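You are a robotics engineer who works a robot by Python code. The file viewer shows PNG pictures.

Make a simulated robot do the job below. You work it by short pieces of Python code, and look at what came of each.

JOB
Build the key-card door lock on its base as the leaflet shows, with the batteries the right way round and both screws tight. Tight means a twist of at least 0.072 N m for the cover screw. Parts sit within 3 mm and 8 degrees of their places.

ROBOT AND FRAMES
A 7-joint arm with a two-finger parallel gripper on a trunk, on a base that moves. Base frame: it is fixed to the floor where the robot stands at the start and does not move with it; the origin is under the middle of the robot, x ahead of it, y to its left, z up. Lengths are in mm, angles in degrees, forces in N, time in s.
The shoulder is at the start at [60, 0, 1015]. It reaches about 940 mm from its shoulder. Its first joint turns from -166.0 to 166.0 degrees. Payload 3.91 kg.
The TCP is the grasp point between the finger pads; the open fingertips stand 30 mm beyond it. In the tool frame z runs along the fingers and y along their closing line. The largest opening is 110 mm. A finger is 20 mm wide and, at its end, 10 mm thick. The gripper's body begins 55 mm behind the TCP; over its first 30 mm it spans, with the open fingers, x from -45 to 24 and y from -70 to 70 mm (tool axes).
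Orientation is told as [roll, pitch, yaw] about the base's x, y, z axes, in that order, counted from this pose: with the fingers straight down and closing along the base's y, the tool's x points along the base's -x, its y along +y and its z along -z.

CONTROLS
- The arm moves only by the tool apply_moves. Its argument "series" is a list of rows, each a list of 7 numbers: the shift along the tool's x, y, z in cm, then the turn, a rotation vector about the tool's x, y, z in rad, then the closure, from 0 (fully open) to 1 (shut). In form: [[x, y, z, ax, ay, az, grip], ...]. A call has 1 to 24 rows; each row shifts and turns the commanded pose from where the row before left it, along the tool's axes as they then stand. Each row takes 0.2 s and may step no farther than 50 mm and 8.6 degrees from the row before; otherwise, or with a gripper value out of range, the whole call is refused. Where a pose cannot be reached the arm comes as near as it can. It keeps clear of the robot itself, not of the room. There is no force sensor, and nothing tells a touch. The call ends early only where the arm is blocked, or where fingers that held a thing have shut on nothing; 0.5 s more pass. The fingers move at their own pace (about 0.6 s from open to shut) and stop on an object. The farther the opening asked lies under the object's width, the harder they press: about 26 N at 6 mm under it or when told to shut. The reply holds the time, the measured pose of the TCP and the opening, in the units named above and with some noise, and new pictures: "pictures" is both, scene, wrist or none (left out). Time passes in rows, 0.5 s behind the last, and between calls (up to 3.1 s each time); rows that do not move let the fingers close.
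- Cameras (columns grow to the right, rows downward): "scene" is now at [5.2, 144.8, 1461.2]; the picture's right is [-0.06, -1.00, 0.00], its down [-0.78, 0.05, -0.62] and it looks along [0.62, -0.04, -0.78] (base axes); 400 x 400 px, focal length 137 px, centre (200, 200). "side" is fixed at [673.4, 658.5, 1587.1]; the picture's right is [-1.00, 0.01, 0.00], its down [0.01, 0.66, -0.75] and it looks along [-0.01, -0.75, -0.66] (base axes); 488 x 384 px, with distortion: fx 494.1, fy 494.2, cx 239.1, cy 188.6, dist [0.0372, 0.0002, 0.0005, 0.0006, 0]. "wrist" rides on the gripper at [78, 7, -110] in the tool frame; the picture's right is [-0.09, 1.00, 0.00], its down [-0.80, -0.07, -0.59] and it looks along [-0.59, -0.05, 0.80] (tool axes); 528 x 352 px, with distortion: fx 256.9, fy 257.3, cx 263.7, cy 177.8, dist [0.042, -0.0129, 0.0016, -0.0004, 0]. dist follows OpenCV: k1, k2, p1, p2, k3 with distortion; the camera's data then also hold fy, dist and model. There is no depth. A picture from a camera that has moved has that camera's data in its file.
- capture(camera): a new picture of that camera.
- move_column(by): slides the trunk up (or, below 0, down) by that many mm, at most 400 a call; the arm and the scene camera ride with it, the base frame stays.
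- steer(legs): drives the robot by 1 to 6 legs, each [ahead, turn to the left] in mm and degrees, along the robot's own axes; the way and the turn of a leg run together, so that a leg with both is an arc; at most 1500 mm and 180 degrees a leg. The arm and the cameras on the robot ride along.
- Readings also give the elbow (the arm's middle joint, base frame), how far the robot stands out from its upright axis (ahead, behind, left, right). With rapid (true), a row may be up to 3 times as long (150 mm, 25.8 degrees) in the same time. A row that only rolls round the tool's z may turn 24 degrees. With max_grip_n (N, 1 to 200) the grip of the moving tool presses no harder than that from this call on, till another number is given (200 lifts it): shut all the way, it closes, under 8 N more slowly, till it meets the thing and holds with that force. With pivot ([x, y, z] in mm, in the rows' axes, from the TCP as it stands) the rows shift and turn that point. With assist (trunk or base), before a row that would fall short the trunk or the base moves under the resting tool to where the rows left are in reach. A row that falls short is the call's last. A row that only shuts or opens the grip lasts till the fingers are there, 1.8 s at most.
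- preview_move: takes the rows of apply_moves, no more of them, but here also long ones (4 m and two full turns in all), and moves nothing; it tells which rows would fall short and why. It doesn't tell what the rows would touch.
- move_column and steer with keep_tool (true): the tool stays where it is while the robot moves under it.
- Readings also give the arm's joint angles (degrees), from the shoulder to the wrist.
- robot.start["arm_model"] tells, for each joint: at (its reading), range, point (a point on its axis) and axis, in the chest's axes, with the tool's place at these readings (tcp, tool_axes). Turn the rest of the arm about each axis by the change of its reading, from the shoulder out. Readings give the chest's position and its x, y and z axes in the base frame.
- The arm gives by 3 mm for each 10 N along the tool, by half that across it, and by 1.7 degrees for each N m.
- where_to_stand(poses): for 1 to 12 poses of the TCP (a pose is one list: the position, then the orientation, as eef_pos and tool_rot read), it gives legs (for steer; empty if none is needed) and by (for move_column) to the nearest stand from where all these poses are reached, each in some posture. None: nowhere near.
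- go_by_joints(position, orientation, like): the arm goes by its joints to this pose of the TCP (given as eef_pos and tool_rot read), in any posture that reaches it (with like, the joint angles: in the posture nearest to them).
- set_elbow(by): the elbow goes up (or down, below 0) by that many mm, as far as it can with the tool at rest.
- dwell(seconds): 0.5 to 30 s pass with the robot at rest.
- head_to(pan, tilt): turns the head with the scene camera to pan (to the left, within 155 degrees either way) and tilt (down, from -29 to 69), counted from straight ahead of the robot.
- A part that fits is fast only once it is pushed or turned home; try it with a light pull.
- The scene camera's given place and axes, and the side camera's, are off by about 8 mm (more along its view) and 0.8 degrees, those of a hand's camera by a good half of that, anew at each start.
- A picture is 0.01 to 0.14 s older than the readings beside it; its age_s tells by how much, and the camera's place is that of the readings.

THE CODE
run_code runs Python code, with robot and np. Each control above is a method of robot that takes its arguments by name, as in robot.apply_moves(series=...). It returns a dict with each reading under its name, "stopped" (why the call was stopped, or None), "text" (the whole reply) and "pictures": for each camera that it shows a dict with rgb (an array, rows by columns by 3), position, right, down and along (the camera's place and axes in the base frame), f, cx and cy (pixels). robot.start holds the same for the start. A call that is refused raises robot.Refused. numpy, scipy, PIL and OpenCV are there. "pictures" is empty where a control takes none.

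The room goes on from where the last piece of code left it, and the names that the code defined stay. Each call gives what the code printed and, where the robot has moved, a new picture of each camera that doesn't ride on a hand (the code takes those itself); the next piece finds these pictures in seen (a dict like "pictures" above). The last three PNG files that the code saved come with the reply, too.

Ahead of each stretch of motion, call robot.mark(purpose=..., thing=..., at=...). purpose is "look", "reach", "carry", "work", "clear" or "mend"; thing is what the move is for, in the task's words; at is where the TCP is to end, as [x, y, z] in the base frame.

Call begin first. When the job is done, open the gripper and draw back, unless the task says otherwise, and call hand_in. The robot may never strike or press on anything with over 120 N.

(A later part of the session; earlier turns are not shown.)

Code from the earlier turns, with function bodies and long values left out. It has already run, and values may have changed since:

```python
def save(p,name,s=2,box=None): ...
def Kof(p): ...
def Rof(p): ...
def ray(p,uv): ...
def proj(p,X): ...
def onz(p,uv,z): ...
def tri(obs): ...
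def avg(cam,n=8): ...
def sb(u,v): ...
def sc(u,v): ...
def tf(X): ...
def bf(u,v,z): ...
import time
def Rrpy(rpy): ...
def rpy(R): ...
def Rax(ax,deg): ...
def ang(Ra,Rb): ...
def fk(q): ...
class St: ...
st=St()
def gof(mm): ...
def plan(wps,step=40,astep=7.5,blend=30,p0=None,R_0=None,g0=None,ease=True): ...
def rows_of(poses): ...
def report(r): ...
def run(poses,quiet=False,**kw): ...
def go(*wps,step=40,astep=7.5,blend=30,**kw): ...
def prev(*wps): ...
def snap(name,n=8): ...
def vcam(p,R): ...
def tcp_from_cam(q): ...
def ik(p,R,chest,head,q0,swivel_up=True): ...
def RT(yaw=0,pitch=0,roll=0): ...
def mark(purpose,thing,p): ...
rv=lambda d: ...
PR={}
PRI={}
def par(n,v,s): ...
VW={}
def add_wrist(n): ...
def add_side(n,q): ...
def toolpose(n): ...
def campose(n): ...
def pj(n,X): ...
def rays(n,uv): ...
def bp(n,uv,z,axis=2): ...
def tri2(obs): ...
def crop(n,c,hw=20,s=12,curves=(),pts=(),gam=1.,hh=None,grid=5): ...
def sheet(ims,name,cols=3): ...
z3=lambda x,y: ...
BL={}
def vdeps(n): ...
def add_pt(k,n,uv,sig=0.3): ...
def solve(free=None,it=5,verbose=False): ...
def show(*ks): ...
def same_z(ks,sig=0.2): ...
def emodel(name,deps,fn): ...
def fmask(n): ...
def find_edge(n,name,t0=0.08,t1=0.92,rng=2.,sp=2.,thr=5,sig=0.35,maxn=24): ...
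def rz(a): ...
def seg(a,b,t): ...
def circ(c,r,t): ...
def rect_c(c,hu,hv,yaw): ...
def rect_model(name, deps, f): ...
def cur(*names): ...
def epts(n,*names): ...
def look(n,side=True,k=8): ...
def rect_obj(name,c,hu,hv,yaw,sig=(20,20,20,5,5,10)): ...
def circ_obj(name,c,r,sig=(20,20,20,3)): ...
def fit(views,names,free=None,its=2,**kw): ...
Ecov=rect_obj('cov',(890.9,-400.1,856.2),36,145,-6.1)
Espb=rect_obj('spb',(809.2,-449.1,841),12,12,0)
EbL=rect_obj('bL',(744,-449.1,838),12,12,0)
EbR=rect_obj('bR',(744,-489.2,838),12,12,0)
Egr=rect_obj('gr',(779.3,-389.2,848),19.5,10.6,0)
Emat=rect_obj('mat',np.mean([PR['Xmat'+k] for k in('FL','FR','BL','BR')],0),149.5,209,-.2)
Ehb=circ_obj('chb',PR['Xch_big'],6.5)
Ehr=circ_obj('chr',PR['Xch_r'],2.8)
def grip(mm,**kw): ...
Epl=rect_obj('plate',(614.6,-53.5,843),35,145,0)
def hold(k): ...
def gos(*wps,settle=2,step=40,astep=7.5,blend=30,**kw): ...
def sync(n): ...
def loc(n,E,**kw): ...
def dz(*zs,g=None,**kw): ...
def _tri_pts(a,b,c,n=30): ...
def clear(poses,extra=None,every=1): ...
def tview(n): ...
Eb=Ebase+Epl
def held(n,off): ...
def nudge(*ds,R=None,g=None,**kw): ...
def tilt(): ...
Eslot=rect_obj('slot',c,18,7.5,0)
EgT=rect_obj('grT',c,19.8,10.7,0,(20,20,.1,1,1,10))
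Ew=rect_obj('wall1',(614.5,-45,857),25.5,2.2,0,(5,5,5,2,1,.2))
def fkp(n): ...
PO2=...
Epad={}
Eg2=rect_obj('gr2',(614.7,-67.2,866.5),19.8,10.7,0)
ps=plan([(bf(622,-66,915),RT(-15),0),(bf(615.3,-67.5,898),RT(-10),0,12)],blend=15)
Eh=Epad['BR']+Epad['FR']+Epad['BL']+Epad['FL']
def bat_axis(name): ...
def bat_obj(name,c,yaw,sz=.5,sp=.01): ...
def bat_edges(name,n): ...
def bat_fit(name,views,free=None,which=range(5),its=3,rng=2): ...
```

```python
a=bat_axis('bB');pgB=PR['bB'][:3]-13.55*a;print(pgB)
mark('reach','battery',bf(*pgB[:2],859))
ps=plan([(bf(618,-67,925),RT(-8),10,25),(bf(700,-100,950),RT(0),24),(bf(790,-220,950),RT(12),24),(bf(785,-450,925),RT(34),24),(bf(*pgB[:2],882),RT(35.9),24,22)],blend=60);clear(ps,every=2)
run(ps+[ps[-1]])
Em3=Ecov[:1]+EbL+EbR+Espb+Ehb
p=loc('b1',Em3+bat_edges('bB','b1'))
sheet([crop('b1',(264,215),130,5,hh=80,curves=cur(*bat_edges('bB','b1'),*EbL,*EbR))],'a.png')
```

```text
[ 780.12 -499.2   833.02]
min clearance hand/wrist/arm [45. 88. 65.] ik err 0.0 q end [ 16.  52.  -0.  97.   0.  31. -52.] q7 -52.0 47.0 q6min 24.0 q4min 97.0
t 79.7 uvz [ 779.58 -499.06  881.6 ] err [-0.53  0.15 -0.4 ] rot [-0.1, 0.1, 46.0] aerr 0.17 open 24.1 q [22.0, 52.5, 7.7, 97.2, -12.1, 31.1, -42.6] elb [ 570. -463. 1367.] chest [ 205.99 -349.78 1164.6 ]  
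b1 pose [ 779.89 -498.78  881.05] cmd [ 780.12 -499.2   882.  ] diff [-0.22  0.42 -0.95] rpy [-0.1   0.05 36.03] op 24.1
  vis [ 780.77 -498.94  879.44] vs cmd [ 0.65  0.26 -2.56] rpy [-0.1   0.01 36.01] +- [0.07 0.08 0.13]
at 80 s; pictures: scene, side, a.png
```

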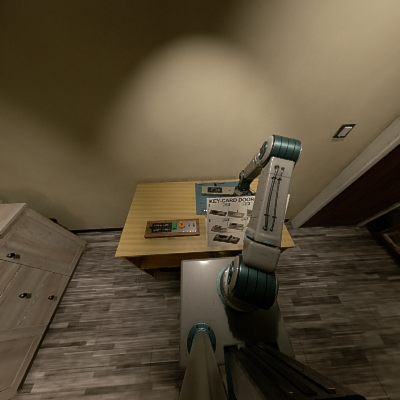

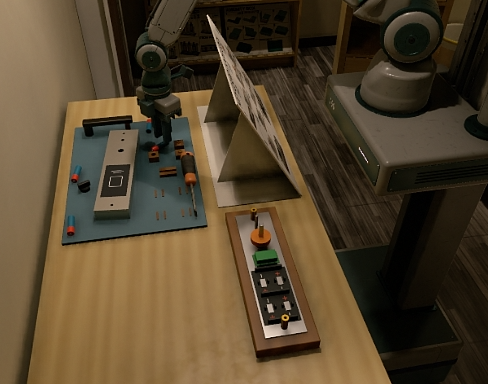

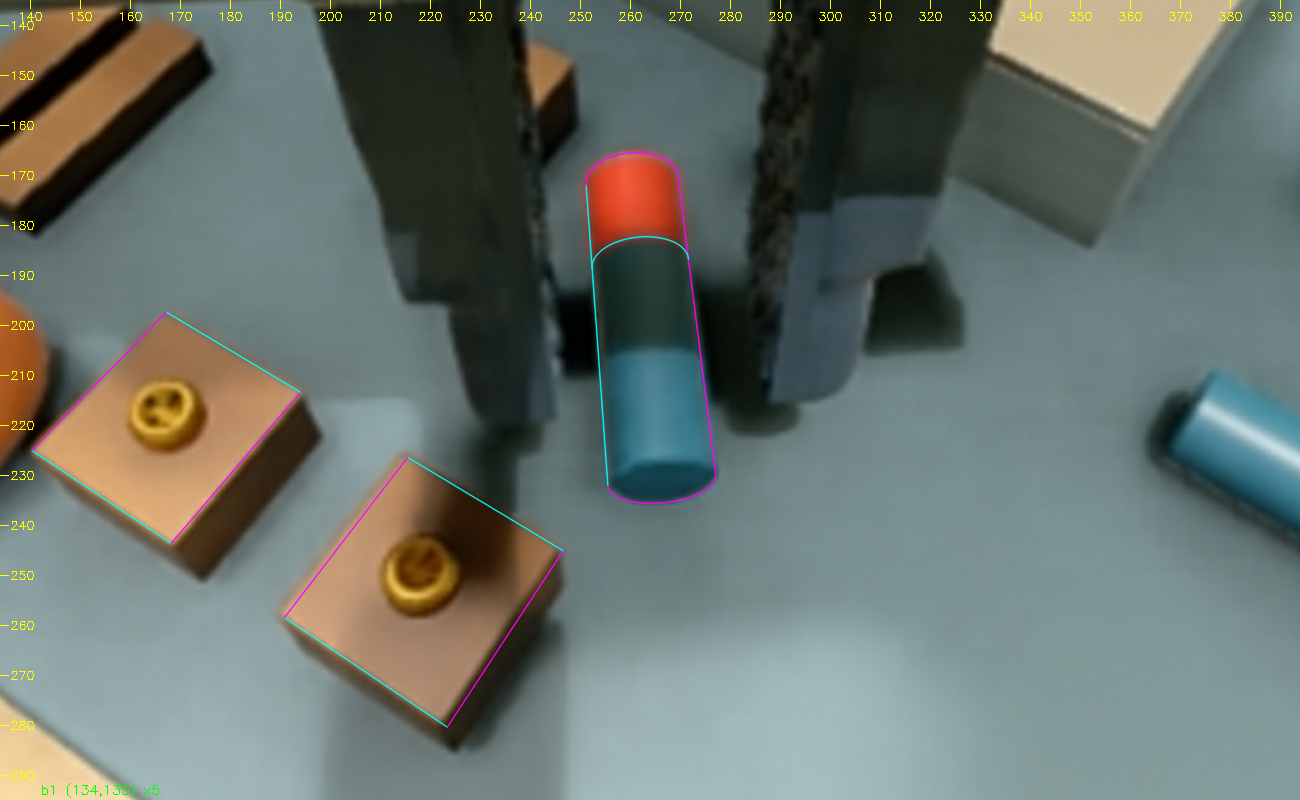

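```python
for k in list(BL):
    if isinstance(k,tuple) and len(k)==2 and ((k[0]=='g2' and k[1] in Egr) or k[1] in Eslot+Ew+EgT or (k[0]=='Sd2') ): BL.pop(k)
for n in('d2','d3','d5','g1','g2','b1','sp3','sp2'):
    for k in Espb: 
        if n in('sp2','sp3') and k==Espb[2]: continue
        find_edge(n,k,.15,.85,rng=1.5)
t0=time.time();solve(it=6);print(time.time()-t0)
show('wt','wr','fing','st','sr','bL','bR','spb','mat','cov','base','plate','padFR','padFL','padBR','padBL','bB','bA','bs','Xsp2','XpostR','XpostL','sl')
for n in('b1','g1','g2','d3','g10','g11','g5','sp8'): print(n,toolpose(n)[0],PR['dp_'+n],PR['dr_'+n])
```

```text
5.7366814613342285
wt [0.86 0.95 0.18] +- [0.2  0.13 0.28]
wr [-0.12  0.25  0.05] +- [0.02 0.03 0.04]
fing [ 9.39 55.27 29.9 ] +- [0.1  0.12 0.26]
st [ 1.12 -1.09 -5.52] +- [1.05 0.55 1.  ]
sr [ 0.39  0.12 -0.01] +- [0.04 0.05 0.04]
bL [ 743.37 -449.27  840.23   11.82   11.8    -0.34] +- [0.23 0.17 0.28 0.02 0.02 0.09]
bR [ 743.29 -489.18  840.25   11.8    11.74   -0.14] +- [0.23 0.17 0.28 0.02 0.02 0.1 ]
spb [ 806.42 -449.61  841.45    9.72   12.04    0.14] +- [0.27 0.17 0.3  0.06 0.05 0.29]
mat [ 858.41 -414.97  824.73  150.18  209.86   -0.2 ] +- [0.26 0.2  0.28 0.11 0.12 0.04]
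cov [ 890.86 -400.16  855.47   36.17  146.38   -5.99] +- [0.26 0.2  0.28 0.06 0.12 0.05]
base [614.44 -53.93 840.83  54.53 164.62  -0.05] +- [0.22 0.16 0.31 0.05 0.14 0.04]
plate [614.43 -53.65 845.49  36.64 146.5   -0.04] +- [0.22 0.15 0.31 0.03 0.13 0.04]
padFR [598.94 -17.46 847.96   4.93   8.94  -0.42] +- [0.24 0.17 0.38 0.02 0.03 0.27]
padFL [598.92  37.97 848.43   4.84   8.91  -0.31] +- [0.26 0.25 0.41 0.02 0.03 0.25]
padBR [629.96 -17.62 847.89   4.96   9.06  -0.53] +- [0.25 0.17 0.38 0.03 0.04 0.33]
padBL [629.89  37.95 848.06   4.8    9.01  -0.75] +- [0.27 0.24 0.39 0.03 0.04 0.34]
bB [ 790.58 -491.22  833.4    35.96   -0.  ] +- [0.24 0.17 0.27 0.11 0.01]
bA [ 813.24 -585.6   832.91  -95.54   -0.  ] +- [0.29 0.23 0.31 0.24 0.01]
bs [ 7.01 24.18  9.17] +- [0.02 0.04 0.05]
Xsp2 [ 614.8  -113.42  901.42] +- [0.31 0.26 0.88]
XpostR [ 614.43 -184.99  872.13] +- [0.31 0.28 0.47]
XpostL [614.99  77.57 872.18] +- [0.33 0.36 0.46]
sl [614.27 -67.33 852.94  12.36   2.31  -0.05] +- [0.25 0.16 0.48 0.05 0.03 0.31]
b1 [ 780.25 -499.08  880.13] [ 0.36 -0.3  -0.93] [ 0.03 -0.04  0.04]
g1 [ 778.2  -389.26  889.83] [-0.01 -0.75  0.39] [ 0.08  0.03 -0.02]
g2 [ 778.62 -389.56  869.51] [-0.7  -1.31 -0.04] [0.11 0.04 0.04]
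d3 [ 765.06 -553.13  873.48] [-0.37 -0.06  0.27] [-0.08 -0.05  0.06]
g10 [663.42 -50.4  950.5 ] [-0.11  0.83 -0.28] [ 0.01 -0.11  0.17]
g11 [613.24 -68.39 897.56] [ 0.51  0.15 -0.07] [-0.   -0.02 -0.06]
g5 [614.87 -67.33 890.01] [-0.12 -0.19 -0.76] [ 0.01  0.02 -0.03]
sp8 [ 617.38 -113.36  911.66] [-0.49 -0.33  0.49] [0.02 0.02 0.03]
at 80 s; pictures: none, as the robot has not moved
```

```python
for k in list(BL):
    if isinstance(k,tuple) and len(k)==2 and k[1] in Espb: BL.pop(k)
solve(it=3);show('wt','wr','bB')
a=bat_axis('bB');pgB=PR['bB'][:3]-13.55*a;print(pgB,toolpose('b1')[0])
R_=RT(35.9);u,v=pgB[:2]
run([(bf(u,v,873),R_,gof(24)),(bf(u,v,864),R_,gof(24)),(bf(u,v,859.7),R_,gof(24)),(bf(u,v,859.7),R_,1.)])
p=loc('b2',Ecov[:1]+EbL+EbR)
def bat_inhand(n,name,z,x=13.55,sz=.3):
    t=tview(n);bat_obj(name,(x,0,z),0,sz=sz);PRI[name][1][1]=.3;PRI[name][1][3]=.5
    bat_fit(name,[t],which=(2,3,4),rng=3,its=2);show(name)
    return crop(t,(264,195),45,9,curves=cur(*bat_edges(name,t)),gam=.7)
sheet([bat_inhand('b2','bBT',PR['bB'][2]-p[2])],'a.png')
```

```text
wt [0.84 0.97 0.19] +- [0.2  0.13 0.28]
wr [-0.11  0.25  0.05] +- [0.02 0.03 0.04]
bB [ 790.6  -491.21  833.38   35.96   -0.  ] +- [0.24 0.17 0.27 0.11 0.01]
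[ 779.63 -499.16  833.38] [ 780.22 -499.09  880.17]
t 81.2 uvz [ 778.45 -499.16  860.8 ] err [-1.18  0.    1.1 ] rot [-0.1, 0.1, 46.0] aerr 0.17 open 13.2 q [21.8, 54.9, 7.2, 96.7, -12.5, 29.2, -42.4] elb [ 578. -468. 1354.] chest [ 205.97 -349.88 1164.6 ]  
b2 pose [ 778.4  -499.03  860.01] cmd [ 779.63 -499.16  859.7 ] diff [-1.24  0.13  0.31] rpy [-0.09  0.05 35.99] op 13.2
  vis [ 778.91 -500.34  860.13] vs cmd [-0.72 -1.18  0.43] rpy [-0.09  0.05 36.  ] +- [0.05 0.08 0.17]
bBT [ 14.67   0.24 -26.77   0.37  -0.  ] +- [0.15 0.13 0.22 0.39 0.01]
at 81 s; pictures: scene, side, a.png
```

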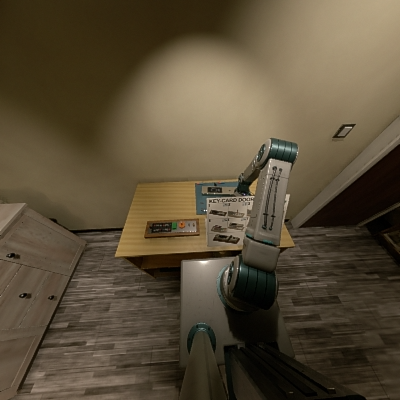

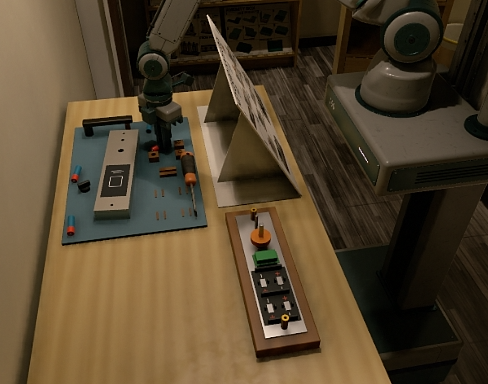

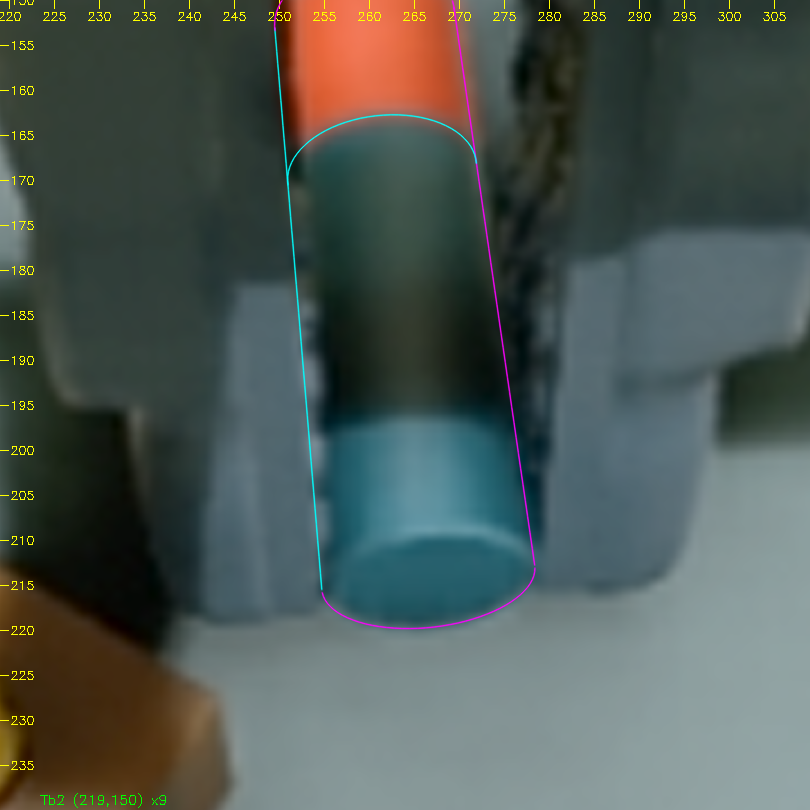

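```python
SE={'FR':np.array([598.9,-17.5,855.]),'FL':np.array([598.95,37.85,855.]),'BR':np.array([629.9,-17.55,855.]),'BL':np.array([629.95,37.85,855.])}
mark('carry','battery',bf(598.9,-2.1,882))
ps=plan([(bf(780,-499,890),None,0,22),(bf(790,-430,930),RT(22),0),(bf(775,-170,945),RT(-35),0),(bf(615,-8,930),RT(-88),0),(bf(599.4,-2.1,899),RT(-90),0,15)],blend=60,astep=8.2);clear(ps,every=2)
run(ps+[ps[-1]]*2)
p=loc('b3',Eb+Epad['FL']+Epad['BL'])
def bfit(n,name):
    t=tview(n);bat_fit(name,[t],which=(2,3,4),rng=1.5,its=1)
im=bat_inhand('b3','bBT2',-26.8,14.67)
sheet([crop('b3',(264,235),120,4,hh=116,gam=.6,curves=cur(*Epl,*Eh)),im],'a.png')
```

```text
min clearance hand/wrist/arm [45. 88. 59.] ik err 0.0 q end [-46.  46.  -0. 109.   0.  25. 136.] q7 -52.0 136.0 q6min 25.0 q4min 97.0
t 85.9 uvz [597.    -0.98 899.2 ] err [-2.4   1.12  0.2 ] rot [0.3, -0.3, -80.0] aerr 0.42 open 13.2 q [-63.5, 47.8, -21.6, 109.5, 33.5, 29.1, 108.6] elb [ 410.  -82. 1392.] chest [ 206.11 -349.7  1164.6 ]  
b3 pose [596.96  -1.15 898.76] cmd [599.4  -2.1 899. ] diff [-2.44  0.95 -0.24] rpy [  0.26  -0.28 -89.95] op 13.2
  vis [597.38  -0.95 898.39] vs cmd [-2.02  1.15 -0.61] rpy [  0.26  -0.32 -89.77] +- [0.08 0.09 0.16]
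bBT2 [ 14.51   0.09 -26.68   0.23   0.  ] +- [0.15 0.13 0.22 0.39 0.01]
at 86 s; pictures: scene, side, a.png
```

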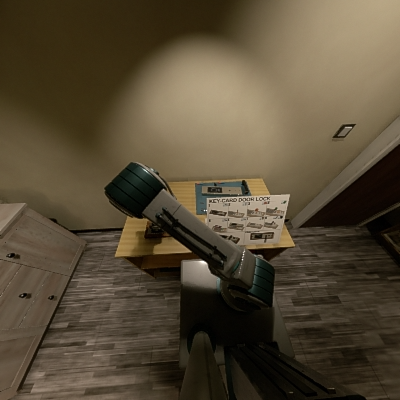

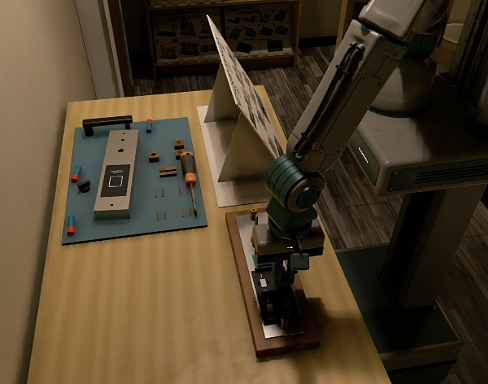

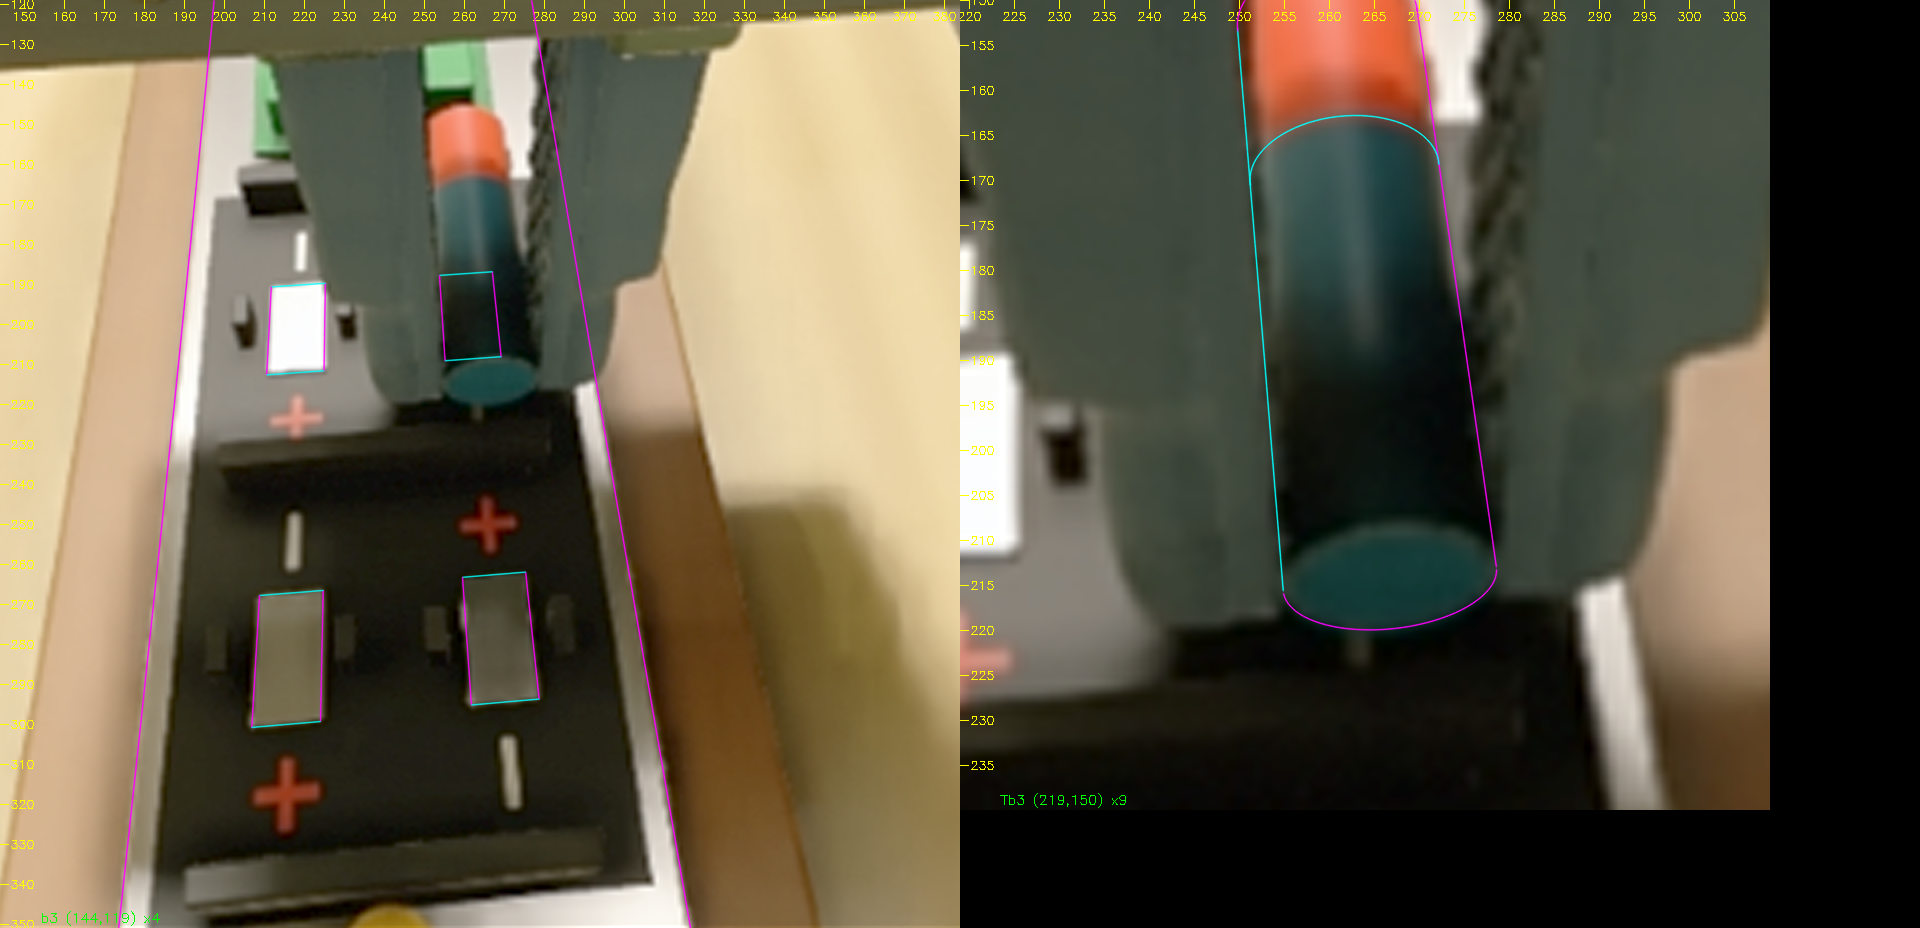

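```python
for k in Epad['BR']: find_edge('b3',k,.15,.85,rng=1.5)
add_pt('pBL','b3',(215.6,317.2));add_pt('pBR','b3',(218,223.3))
solve(it=3);show('wt','wr','padFR','padFL','padBR','padBL');print(toolpose('b3')[0],PR['dp_b3'],PR['dr_b3'])
print('wall2',bp('b3',[(220,228.3),(220,234.6)],859),'wall3',bp('b3',[(200,336),(200,345.3)],859),'wall1',bp('b3',[(210,160.7),(210,164.3)],859),bp('b3',[(210,173)],847))
def bat_err(n,name,seat):
    c=PR[name][:3]+.75*bat_axis(name);e=held(n,c)-SE[seat];print('battery - seat',e);return e
e=bat_err('b3','bBT2','FR')
nudge((-.7*e[0],-.7*e[1],-2.5),(0,0,-1.5),(0,0,0))
Ebh=Eb+Epad['FL']+Epad['BL']+Epad['BR']
p=loc('b4',Ebh,side=False);e=bat_err('b4','bBT2','FR');tilt()
```

```text
wt [0.97 0.94 0.2 ] +- [0.17 0.12 0.23]
wr [-0.11  0.25  0.04] +- [0.02 0.03 0.04]
padFR [598.79 -17.49 848.     4.93   8.94  -0.41] +- [0.2  0.16 0.34 0.02 0.03 0.27]
padFL [598.86  38.08 848.22   4.85   8.9   -0.21] +- [0.21 0.19 0.3  0.02 0.03 0.23]
padBR [629.7  -17.71 848.12   4.95   9.04  -0.45] +- [0.2  0.15 0.3  0.03 0.04 0.32]
padBL [629.75  37.96 848.     4.85   8.99  -0.47] +- [0.21 0.18 0.29 0.02 0.03 0.28]
[597.33  -0.98 898.3 ] [ 0.37  0.16 -0.46] [-0.04  0.01  0.18]
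wall2 [[626.51   9.05 859.  ]
 [626.44  13.19 859.  ]] wall3 [[635.13  64.38 859.  ]
 [634.88  68.12 859.  ]] wall1 [[634.78 -45.94 859.  ]
 [634.65 -42.5  859.  ]] [636.76 -43.59 847.  ]
battery - seat [-1.31  1.22 16.71]
t 86.6 uvz [599.94  -2.72 893.9 ] err [-0.37  0.23 -1.1 ] rot [0.3, -0.3, -80.0] aerr 0.42 open 13.2 q [-63.0, 48.2, -21.3, 109.3, 33.7, 28.7, 108.2] elb [ 418.  -84. 1392.] chest [ 205.91 -349.67 1164.6 ]  
b4 pose [599.5   -3.07 894.06] cmd [600.32  -2.95 895.  ] diff [-0.81 -0.12 -0.94] rpy [  0.29  -0.31 -89.97] op 13.2
  vis [598.85  -2.49 894.5 ] vs cmd [-1.47  0.46 -0.5 ] rpy [  0.3   -0.36 -89.72] +- [0.07 0.08 0.14]
battery - seat [ 0.25 -0.31 12.91]
  tilt [0. 2.]
at 87 s; pictures: scene, side
```

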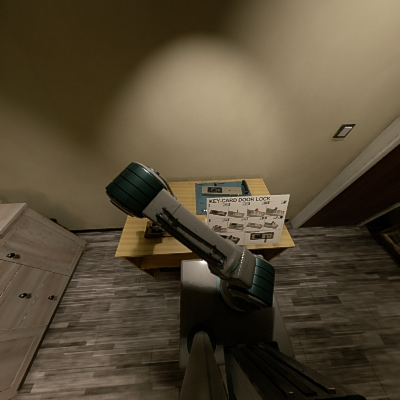

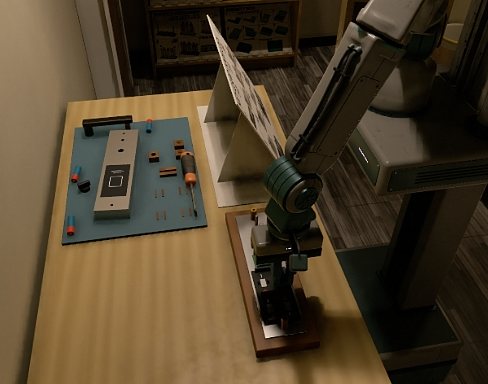

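```python
mark('work','battery',bf(598.7,-2.3,882))
nudge((-.2,.1,-2),(0,0,-3.5),(0,0,-4),(0,0,-3.5))
p=loc('b5',Ebh,side=False);e=bat_err('b5','bBT2','FR');tilt()
def bview(n,name):
    t=tview(n);return crop(t,(254,195),60,7,curves=cur(*bat_edges(name,t)),gam=.6)
sheet([bview('b4','bBT2'),bview('b5','bBT2')],'a.png')
```

```text
t 87.8 uvz [596.78  -1.65 883.6 ] err [-3.34  1.2   1.6 ] rot [0.3, -0.3, -79.8] aerr 0.47 open 13.2 q [-62.5, 49.6, -20.5, 109.0, 34.3, 27.5, 107.8] elb [ 421.  -78. 1384.] chest [ 205.87 -349.86 1164.7 ]  
b5 pose [597.15  -1.8  883.2 ] cmd [600.12  -2.85 882.  ] diff [-2.97  1.05  1.2 ] rpy [  0.27  -0.35 -89.82] op 13.2
  vis [598.46  -2.6  883.16] vs cmd [-1.66  0.25  1.16] rpy [  0.31  -0.41 -89.62] +- [0.06 0.07 0.13]
battery - seat [-0.11 -0.44  1.58]
  tilt [0. 0.]
at 88 s; pictures: scene, side, a.png
```

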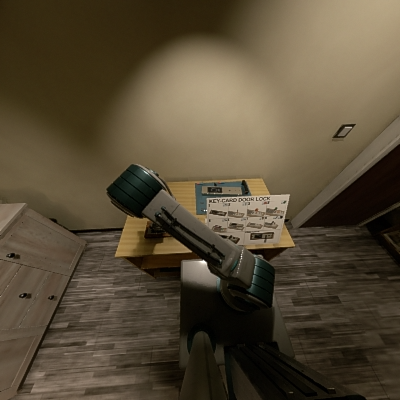

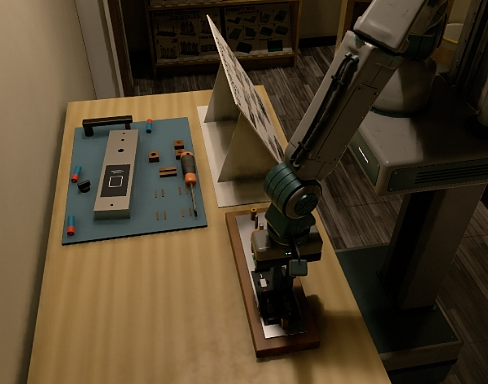

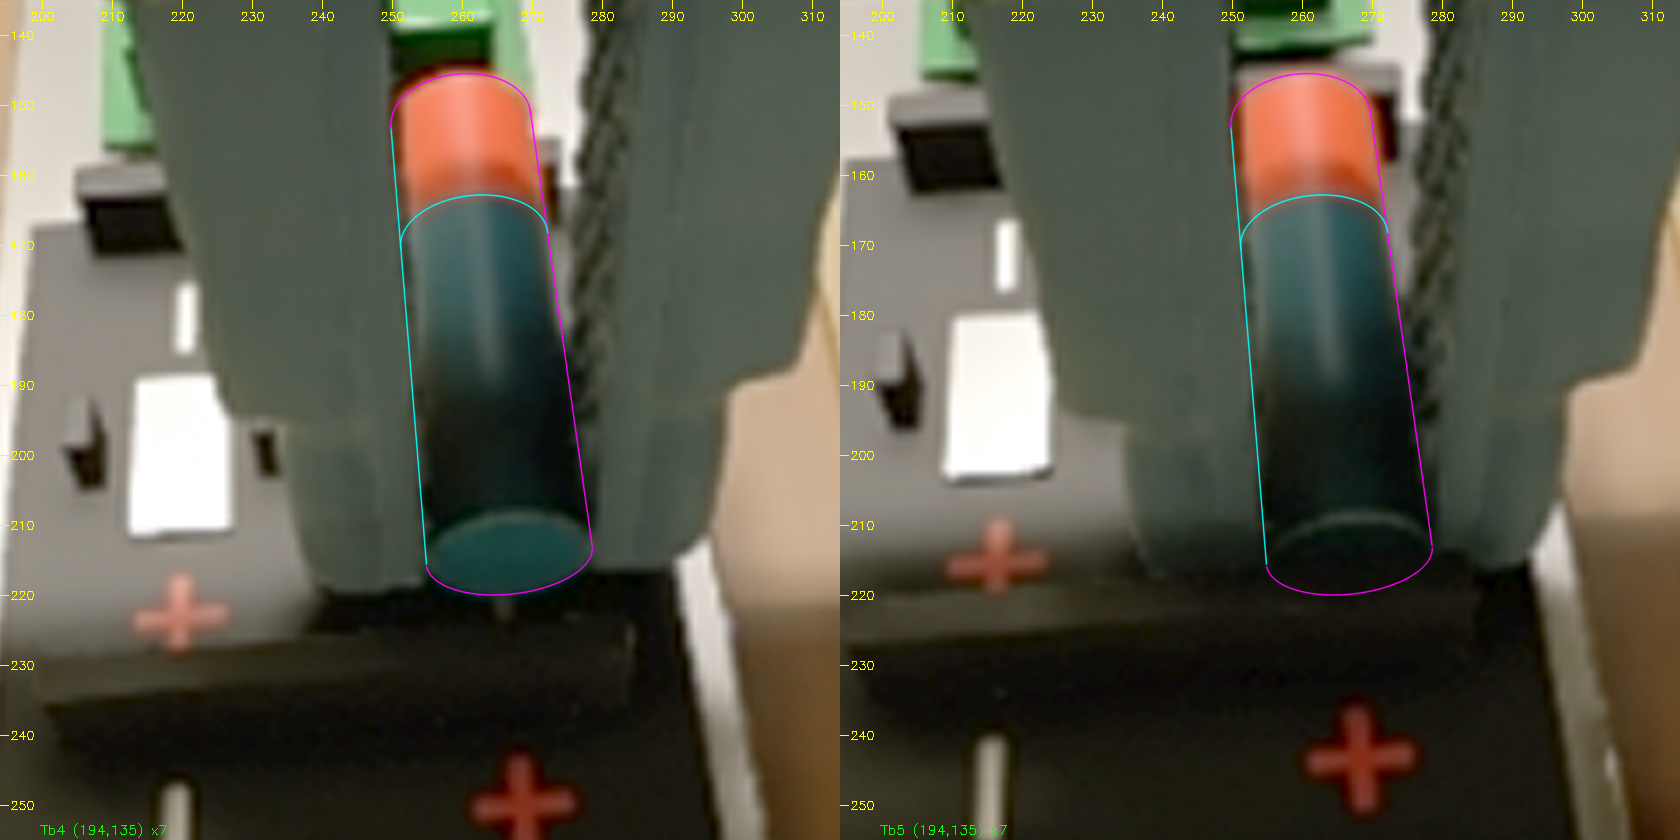

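```python
nudge((0,0,-2),(.1,.1,-2),(0,0,0))
p=loc('b6',Ebh,side=False);e=bat_err('b6','bBT2','FR');tilt()
sheet([bview('b5','bBT2'),bview('b6','bBT2')],'a.png')
```

```text
t 88.5 uvz [597.69  -2.22 882.5 ] err [-2.52  0.53  4.5 ] rot [0.3, -0.2, -79.8] aerr 0.41 open 13.2 q [-62.2, 49.8, -20.3, 109.0, 34.4, 27.3, 107.5] elb [ 424.  -79. 1385.] chest [ 205.45 -349.99 1164.7 ]  
b6 pose [598.05  -2.18 881.94] cmd [600.22  -2.75 878.  ] diff [-2.16  0.57  3.94] rpy [  0.28  -0.25 -89.77] op 13.2
  vis [598.5   -2.76 881.47] vs cmd [-1.71 -0.01  3.47] rpy [  0.32  -0.31 -89.54] +- [0.06 0.06 0.12]
battery - seat [-0.04 -0.56 -0.13]
  tilt [-4. -1.]
at 89 s; pictures: scene, side, a.png
```

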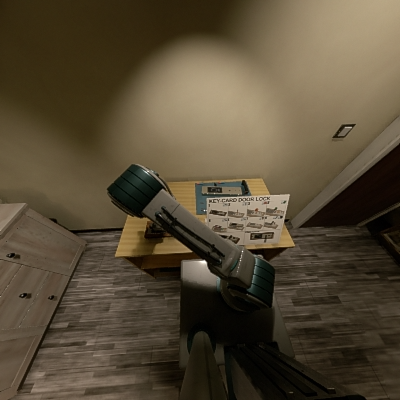

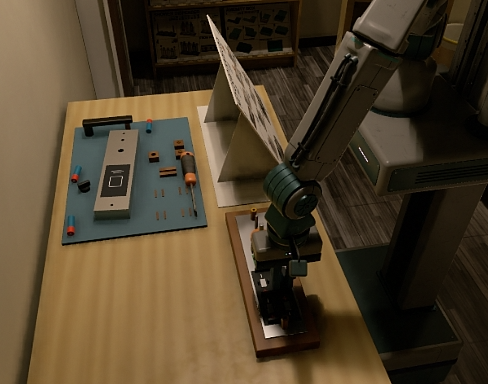

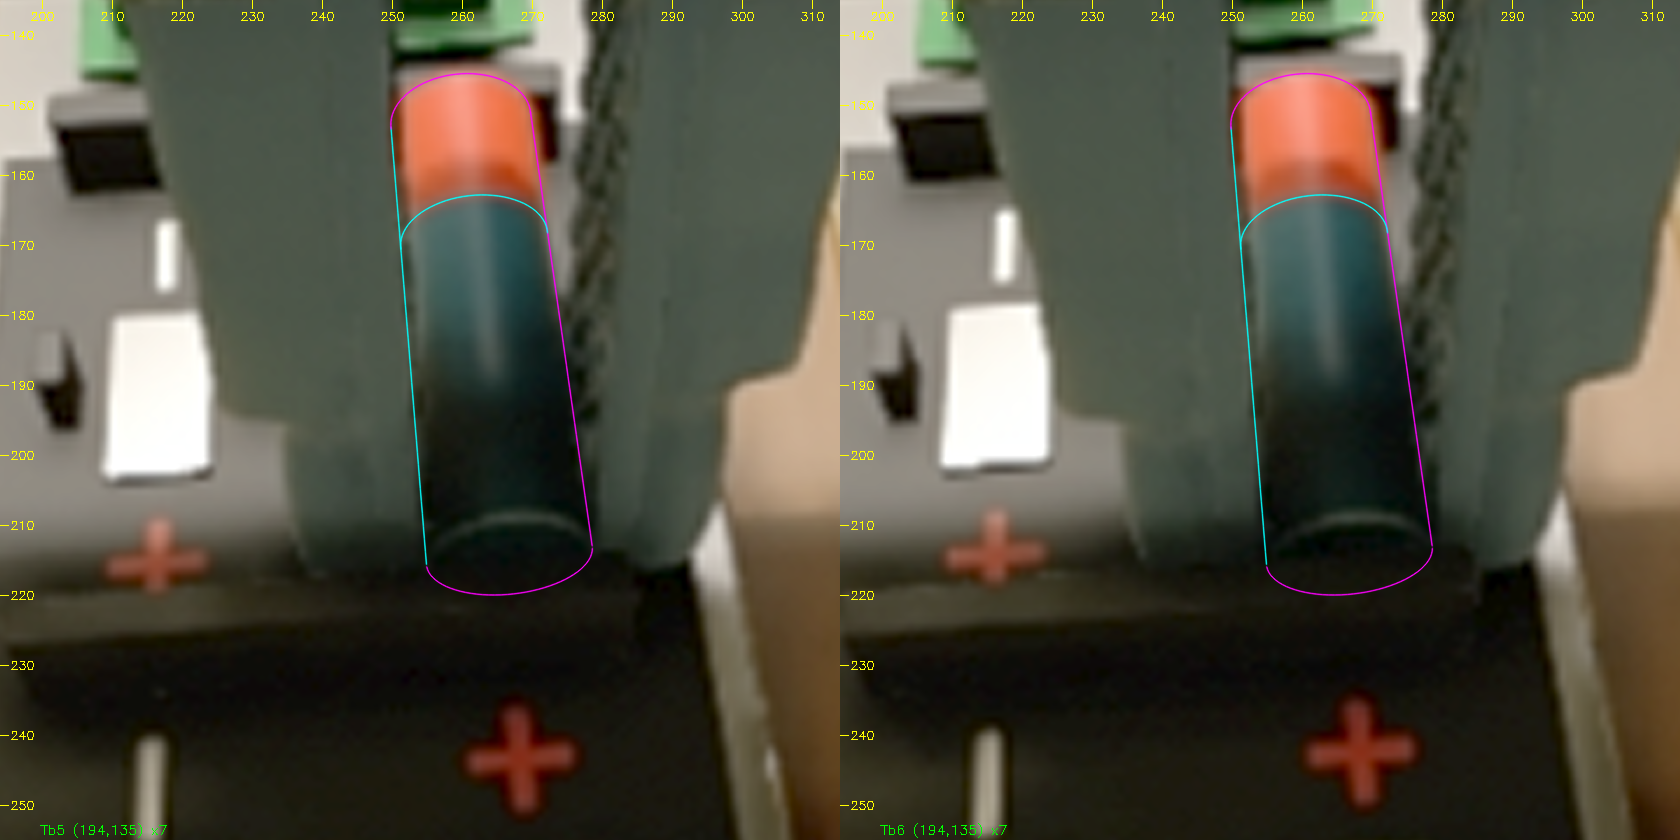

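```python
nudge((.1,.1,-2.5))
p=loc('b7',Ebh,side=False);e=bat_err('b7','bBT2','FR');tilt()
nudge((-.2,-.2,5),(0,0,2.8),(0,0,0))
p=loc('b8',Ebh,side=False);e=bat_err('b8','bBT2','FR');tilt()
sheet([bview('b7','bBT2'),bview('b8','bBT2')],'a.png')
```

```text
t 88.9 uvz [597.79  -2.24 882.1 ] err [-2.52  0.41  6.6 ] rot [0.3, -0.2, -79.8] aerr 0.41 open 13.2 q [-62.2, 49.9, -20.2, 108.9, 34.5, 27.2, 107.5] elb [ 424.  -80. 1385.] chest [ 206.56 -349.99 1164.3 ]  
b7 pose [598.1   -2.18 881.5 ] cmd [600.32  -2.65 875.5 ] diff [-2.21  0.47  6.  ] rpy [  0.29  -0.22 -89.77] op 13.2
  vis [598.57  -2.77 881.04] vs cmd [-1.75 -0.12  5.54] rpy [  0.32  -0.27 -89.54] +- [0.06 0.07 0.12]
battery - seat [ 0.03 -0.55 -0.57]
  tilt [-7. -5.]
t 89.8 uvz [597.66  -2.42 882.3 ] err [-2.46  0.43 -1.  ] rot [0.3, -0.1, -79.6] aerr 0.51 open 13.3 q [-62.1, 49.5, -20.1, 109.3, 34.6, 26.9, 107.2] elb [ 423.  -79. 1383.] chest [ 207.5  -348.12 1164.9 ]  
b8 pose [597.5   -2.89 882.06] cmd [600.12  -2.85 883.3 ] diff [-2.61 -0.04 -1.24] rpy [  0.28  -0.07 -89.69] op 13.3
  vis [598.51  -2.85 881.29] vs cmd [-1.6   0.   -2.01] rpy [  0.31  -0.1  -89.49] +- [0.06 0.07 0.13]
battery - seat [-0.02 -0.54 -0.37]
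  tilt [5. 5.]
at 90 s; pictures: scene, side, a.png
```

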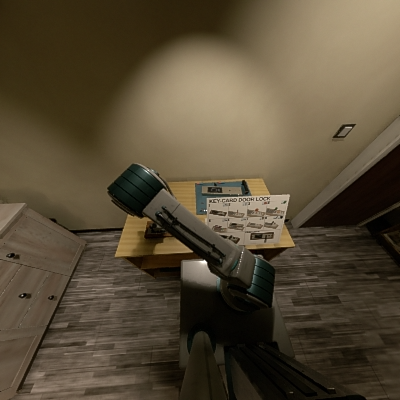

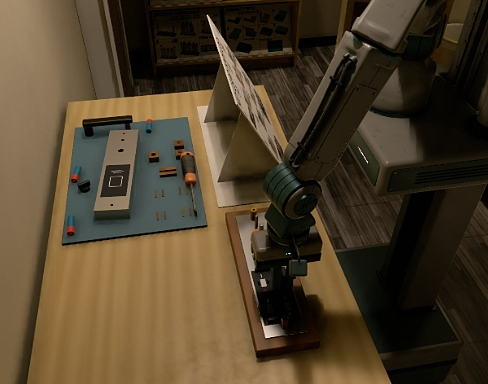

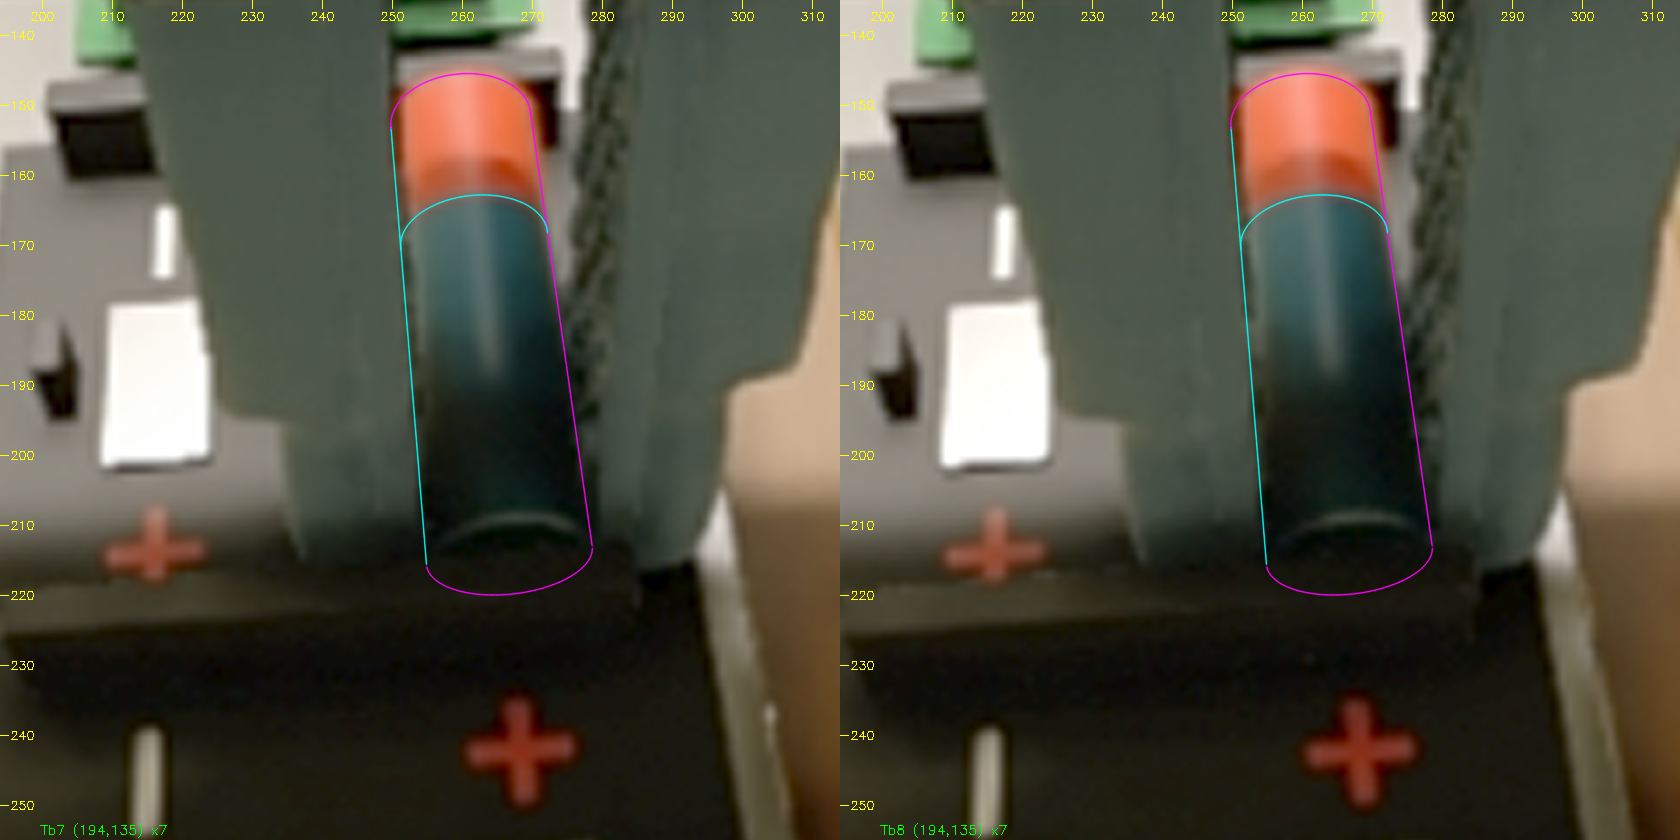

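```python
sheet([crop('trav3',(318,200),36,10,gam=.6),crop('sp1',(340,172),45,8,gam=.6)],'a.png')
sheet([crop('S0',(108,126),30,14,hh=20,gam=.5),crop('sp2',(395,150),42,10,hh=28,gam=.6)],'b.png')
```

```text
at 90 s; pictures: a.png, b.png
```

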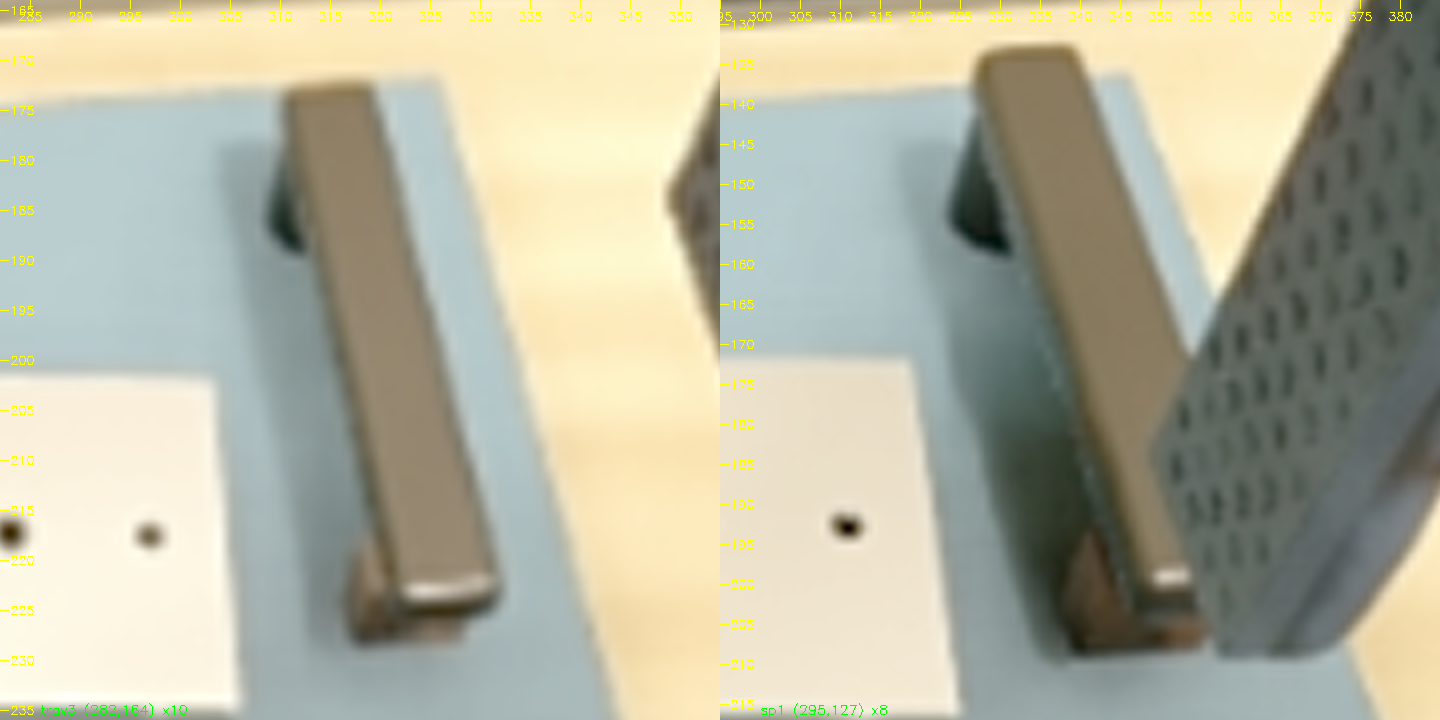

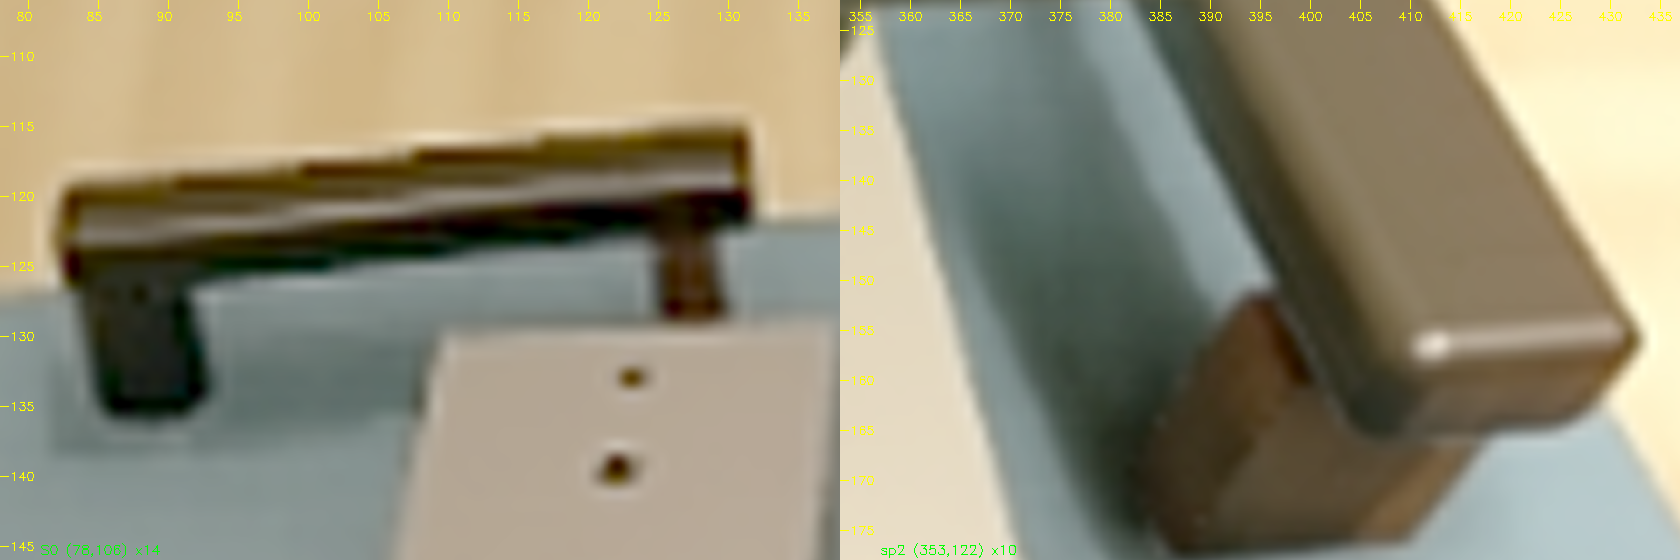

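```python
print(tri2({'trav3':(326.8,223),'sp2':(421.5,156.3),'S0':(131.4,117.2)}),tri2({'trav3':(314.7,172.4),'sp1':(333.3,132.8),'S0':(82.4,121.6)}))
print(bp('sp2',[(385,178),(410,176)],826),bp('S0',[(89,133.3)],826))
print(bp('T',[(213.7,195.2),(223.5,195.3)],10,0),VW['b1']['op'])
show('bA')
```

```text
(array([ 854.96, -583.77,  867.27]), array([ 0.03,  0.2 , -0.09,  0.11, -0.44, -0.48])) (array([ 977.47, -585.04,  866.25]), array([-0.02, -0.03, -0.04,  0.19, -0.19, -0.22]))
[[ 863.07 -572.37  826.  ]
 [ 863.14 -597.06  826.  ]] [ 968.63 -588.16  826.  ]
[[10.   26.89  0.54]
 [10.   22.12  1.35]] 24.1
bA [ 813.08 -585.48  832.96  -95.53   -0.  ] +- [0.28 0.22 0.29 0.24 0.01]
at 90 s; pictures: none, as the robot has not moved
```

```python
def bat_err(n,name,seat):
    c=PR[name][:3]+.3*bat_axis(name);e=held(n,c)-SE[seat];print('battery - seat',e);return e
for k in SE: SE[k][2]=854.5
def release(n,op):
    p=toolpose(n)[0];c=tf(st.p);q=bf(*(c[:2]+.6*(p[:2]-c[:2])),p[2]-.2)
    run([(q,st.R,1.),(q,st.R,gof(op))]);return tf(q)
a=bat_axis('bA');pgA=PR['bA'][:3]-13.8*a;print(pgA)
mark('clear','battery',bf(599,-3,915))
q=release('b8',20)
mark('reach','battery',bf(*pgA[:2],859.5))
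ps=plan([(bf(q[0],q[1]-.3,912),None,20,15),(bf(680,-50,945),None,24),(bf(800,-200,950),RT(-92),24),(bf(812,-520,925),RT(-95.5),24),(bf(*pgA[:2],882),RT(-95.5),24,22)],blend=50);clear(ps,every=2)
run(ps+[ps[-1]])
EmA=Ecov[:2]+Emat[:2]+EbR+Ehr
p=loc('a1',EmA+bat_edges('bA','a1'))
sheet([crop('a1',(264,235),150,4,hh=116,curves=cur(*bat_edges('bA','a1'),*EbR,Ecov[1]))],'a.png')
```

```text
[ 814.41 -571.74  832.96]
t 90.7 uvz [594.84  -3.44 882.6 ] err [-4.32 -0.6   1.51] rot [-0.2, 0.1, -79.7] aerr 0.37 open 20.1 q [-61.9, 49.4, -19.9, 109.4, 34.6, 27.3, 107.1] elb [ 425.  -77. 1384.] chest [ 206.94 -348.43 1165.1 ]  
min clearance hand/wrist/arm [ 90. 110.  79.] ik err 0.0 q end [22. 58. -0. 83.  0. 39. 73.] q7 73.0 136.0 q6min 26.0 q4min 83.0
t 95.4 uvz [ 813.97 -572.95  882.3 ] err [-0.44 -1.21  0.3 ] rot [-0.1, 0.2, -85.4] aerr 0.25 open 22.9 q [8.7, 60.0, -21.7, 83.4, 28.7, 42.2, 53.6] elb [ 608. -415. 1325.] chest [ 207.04 -350.17 1164.9 ]  
a1 pose [ 813.76 -572.39  881.98] cmd [ 814.41 -571.74  882.  ] diff [-0.65 -0.65 -0.02] rpy [ -0.07   0.19 -95.39] op 22.9
code16:33: RuntimeWarning: invalid value encountered in cast
  x,y=uv[i].round().astype(int)
  vis [ 814.26 -572.73  881.31] vs cmd [-0.16 -0.99 -0.69] rpy [ -0.12   0.2  -95.43] +- [0.06 0.05 0.08]
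at 95 s; pictures: scene, side, a.png
```

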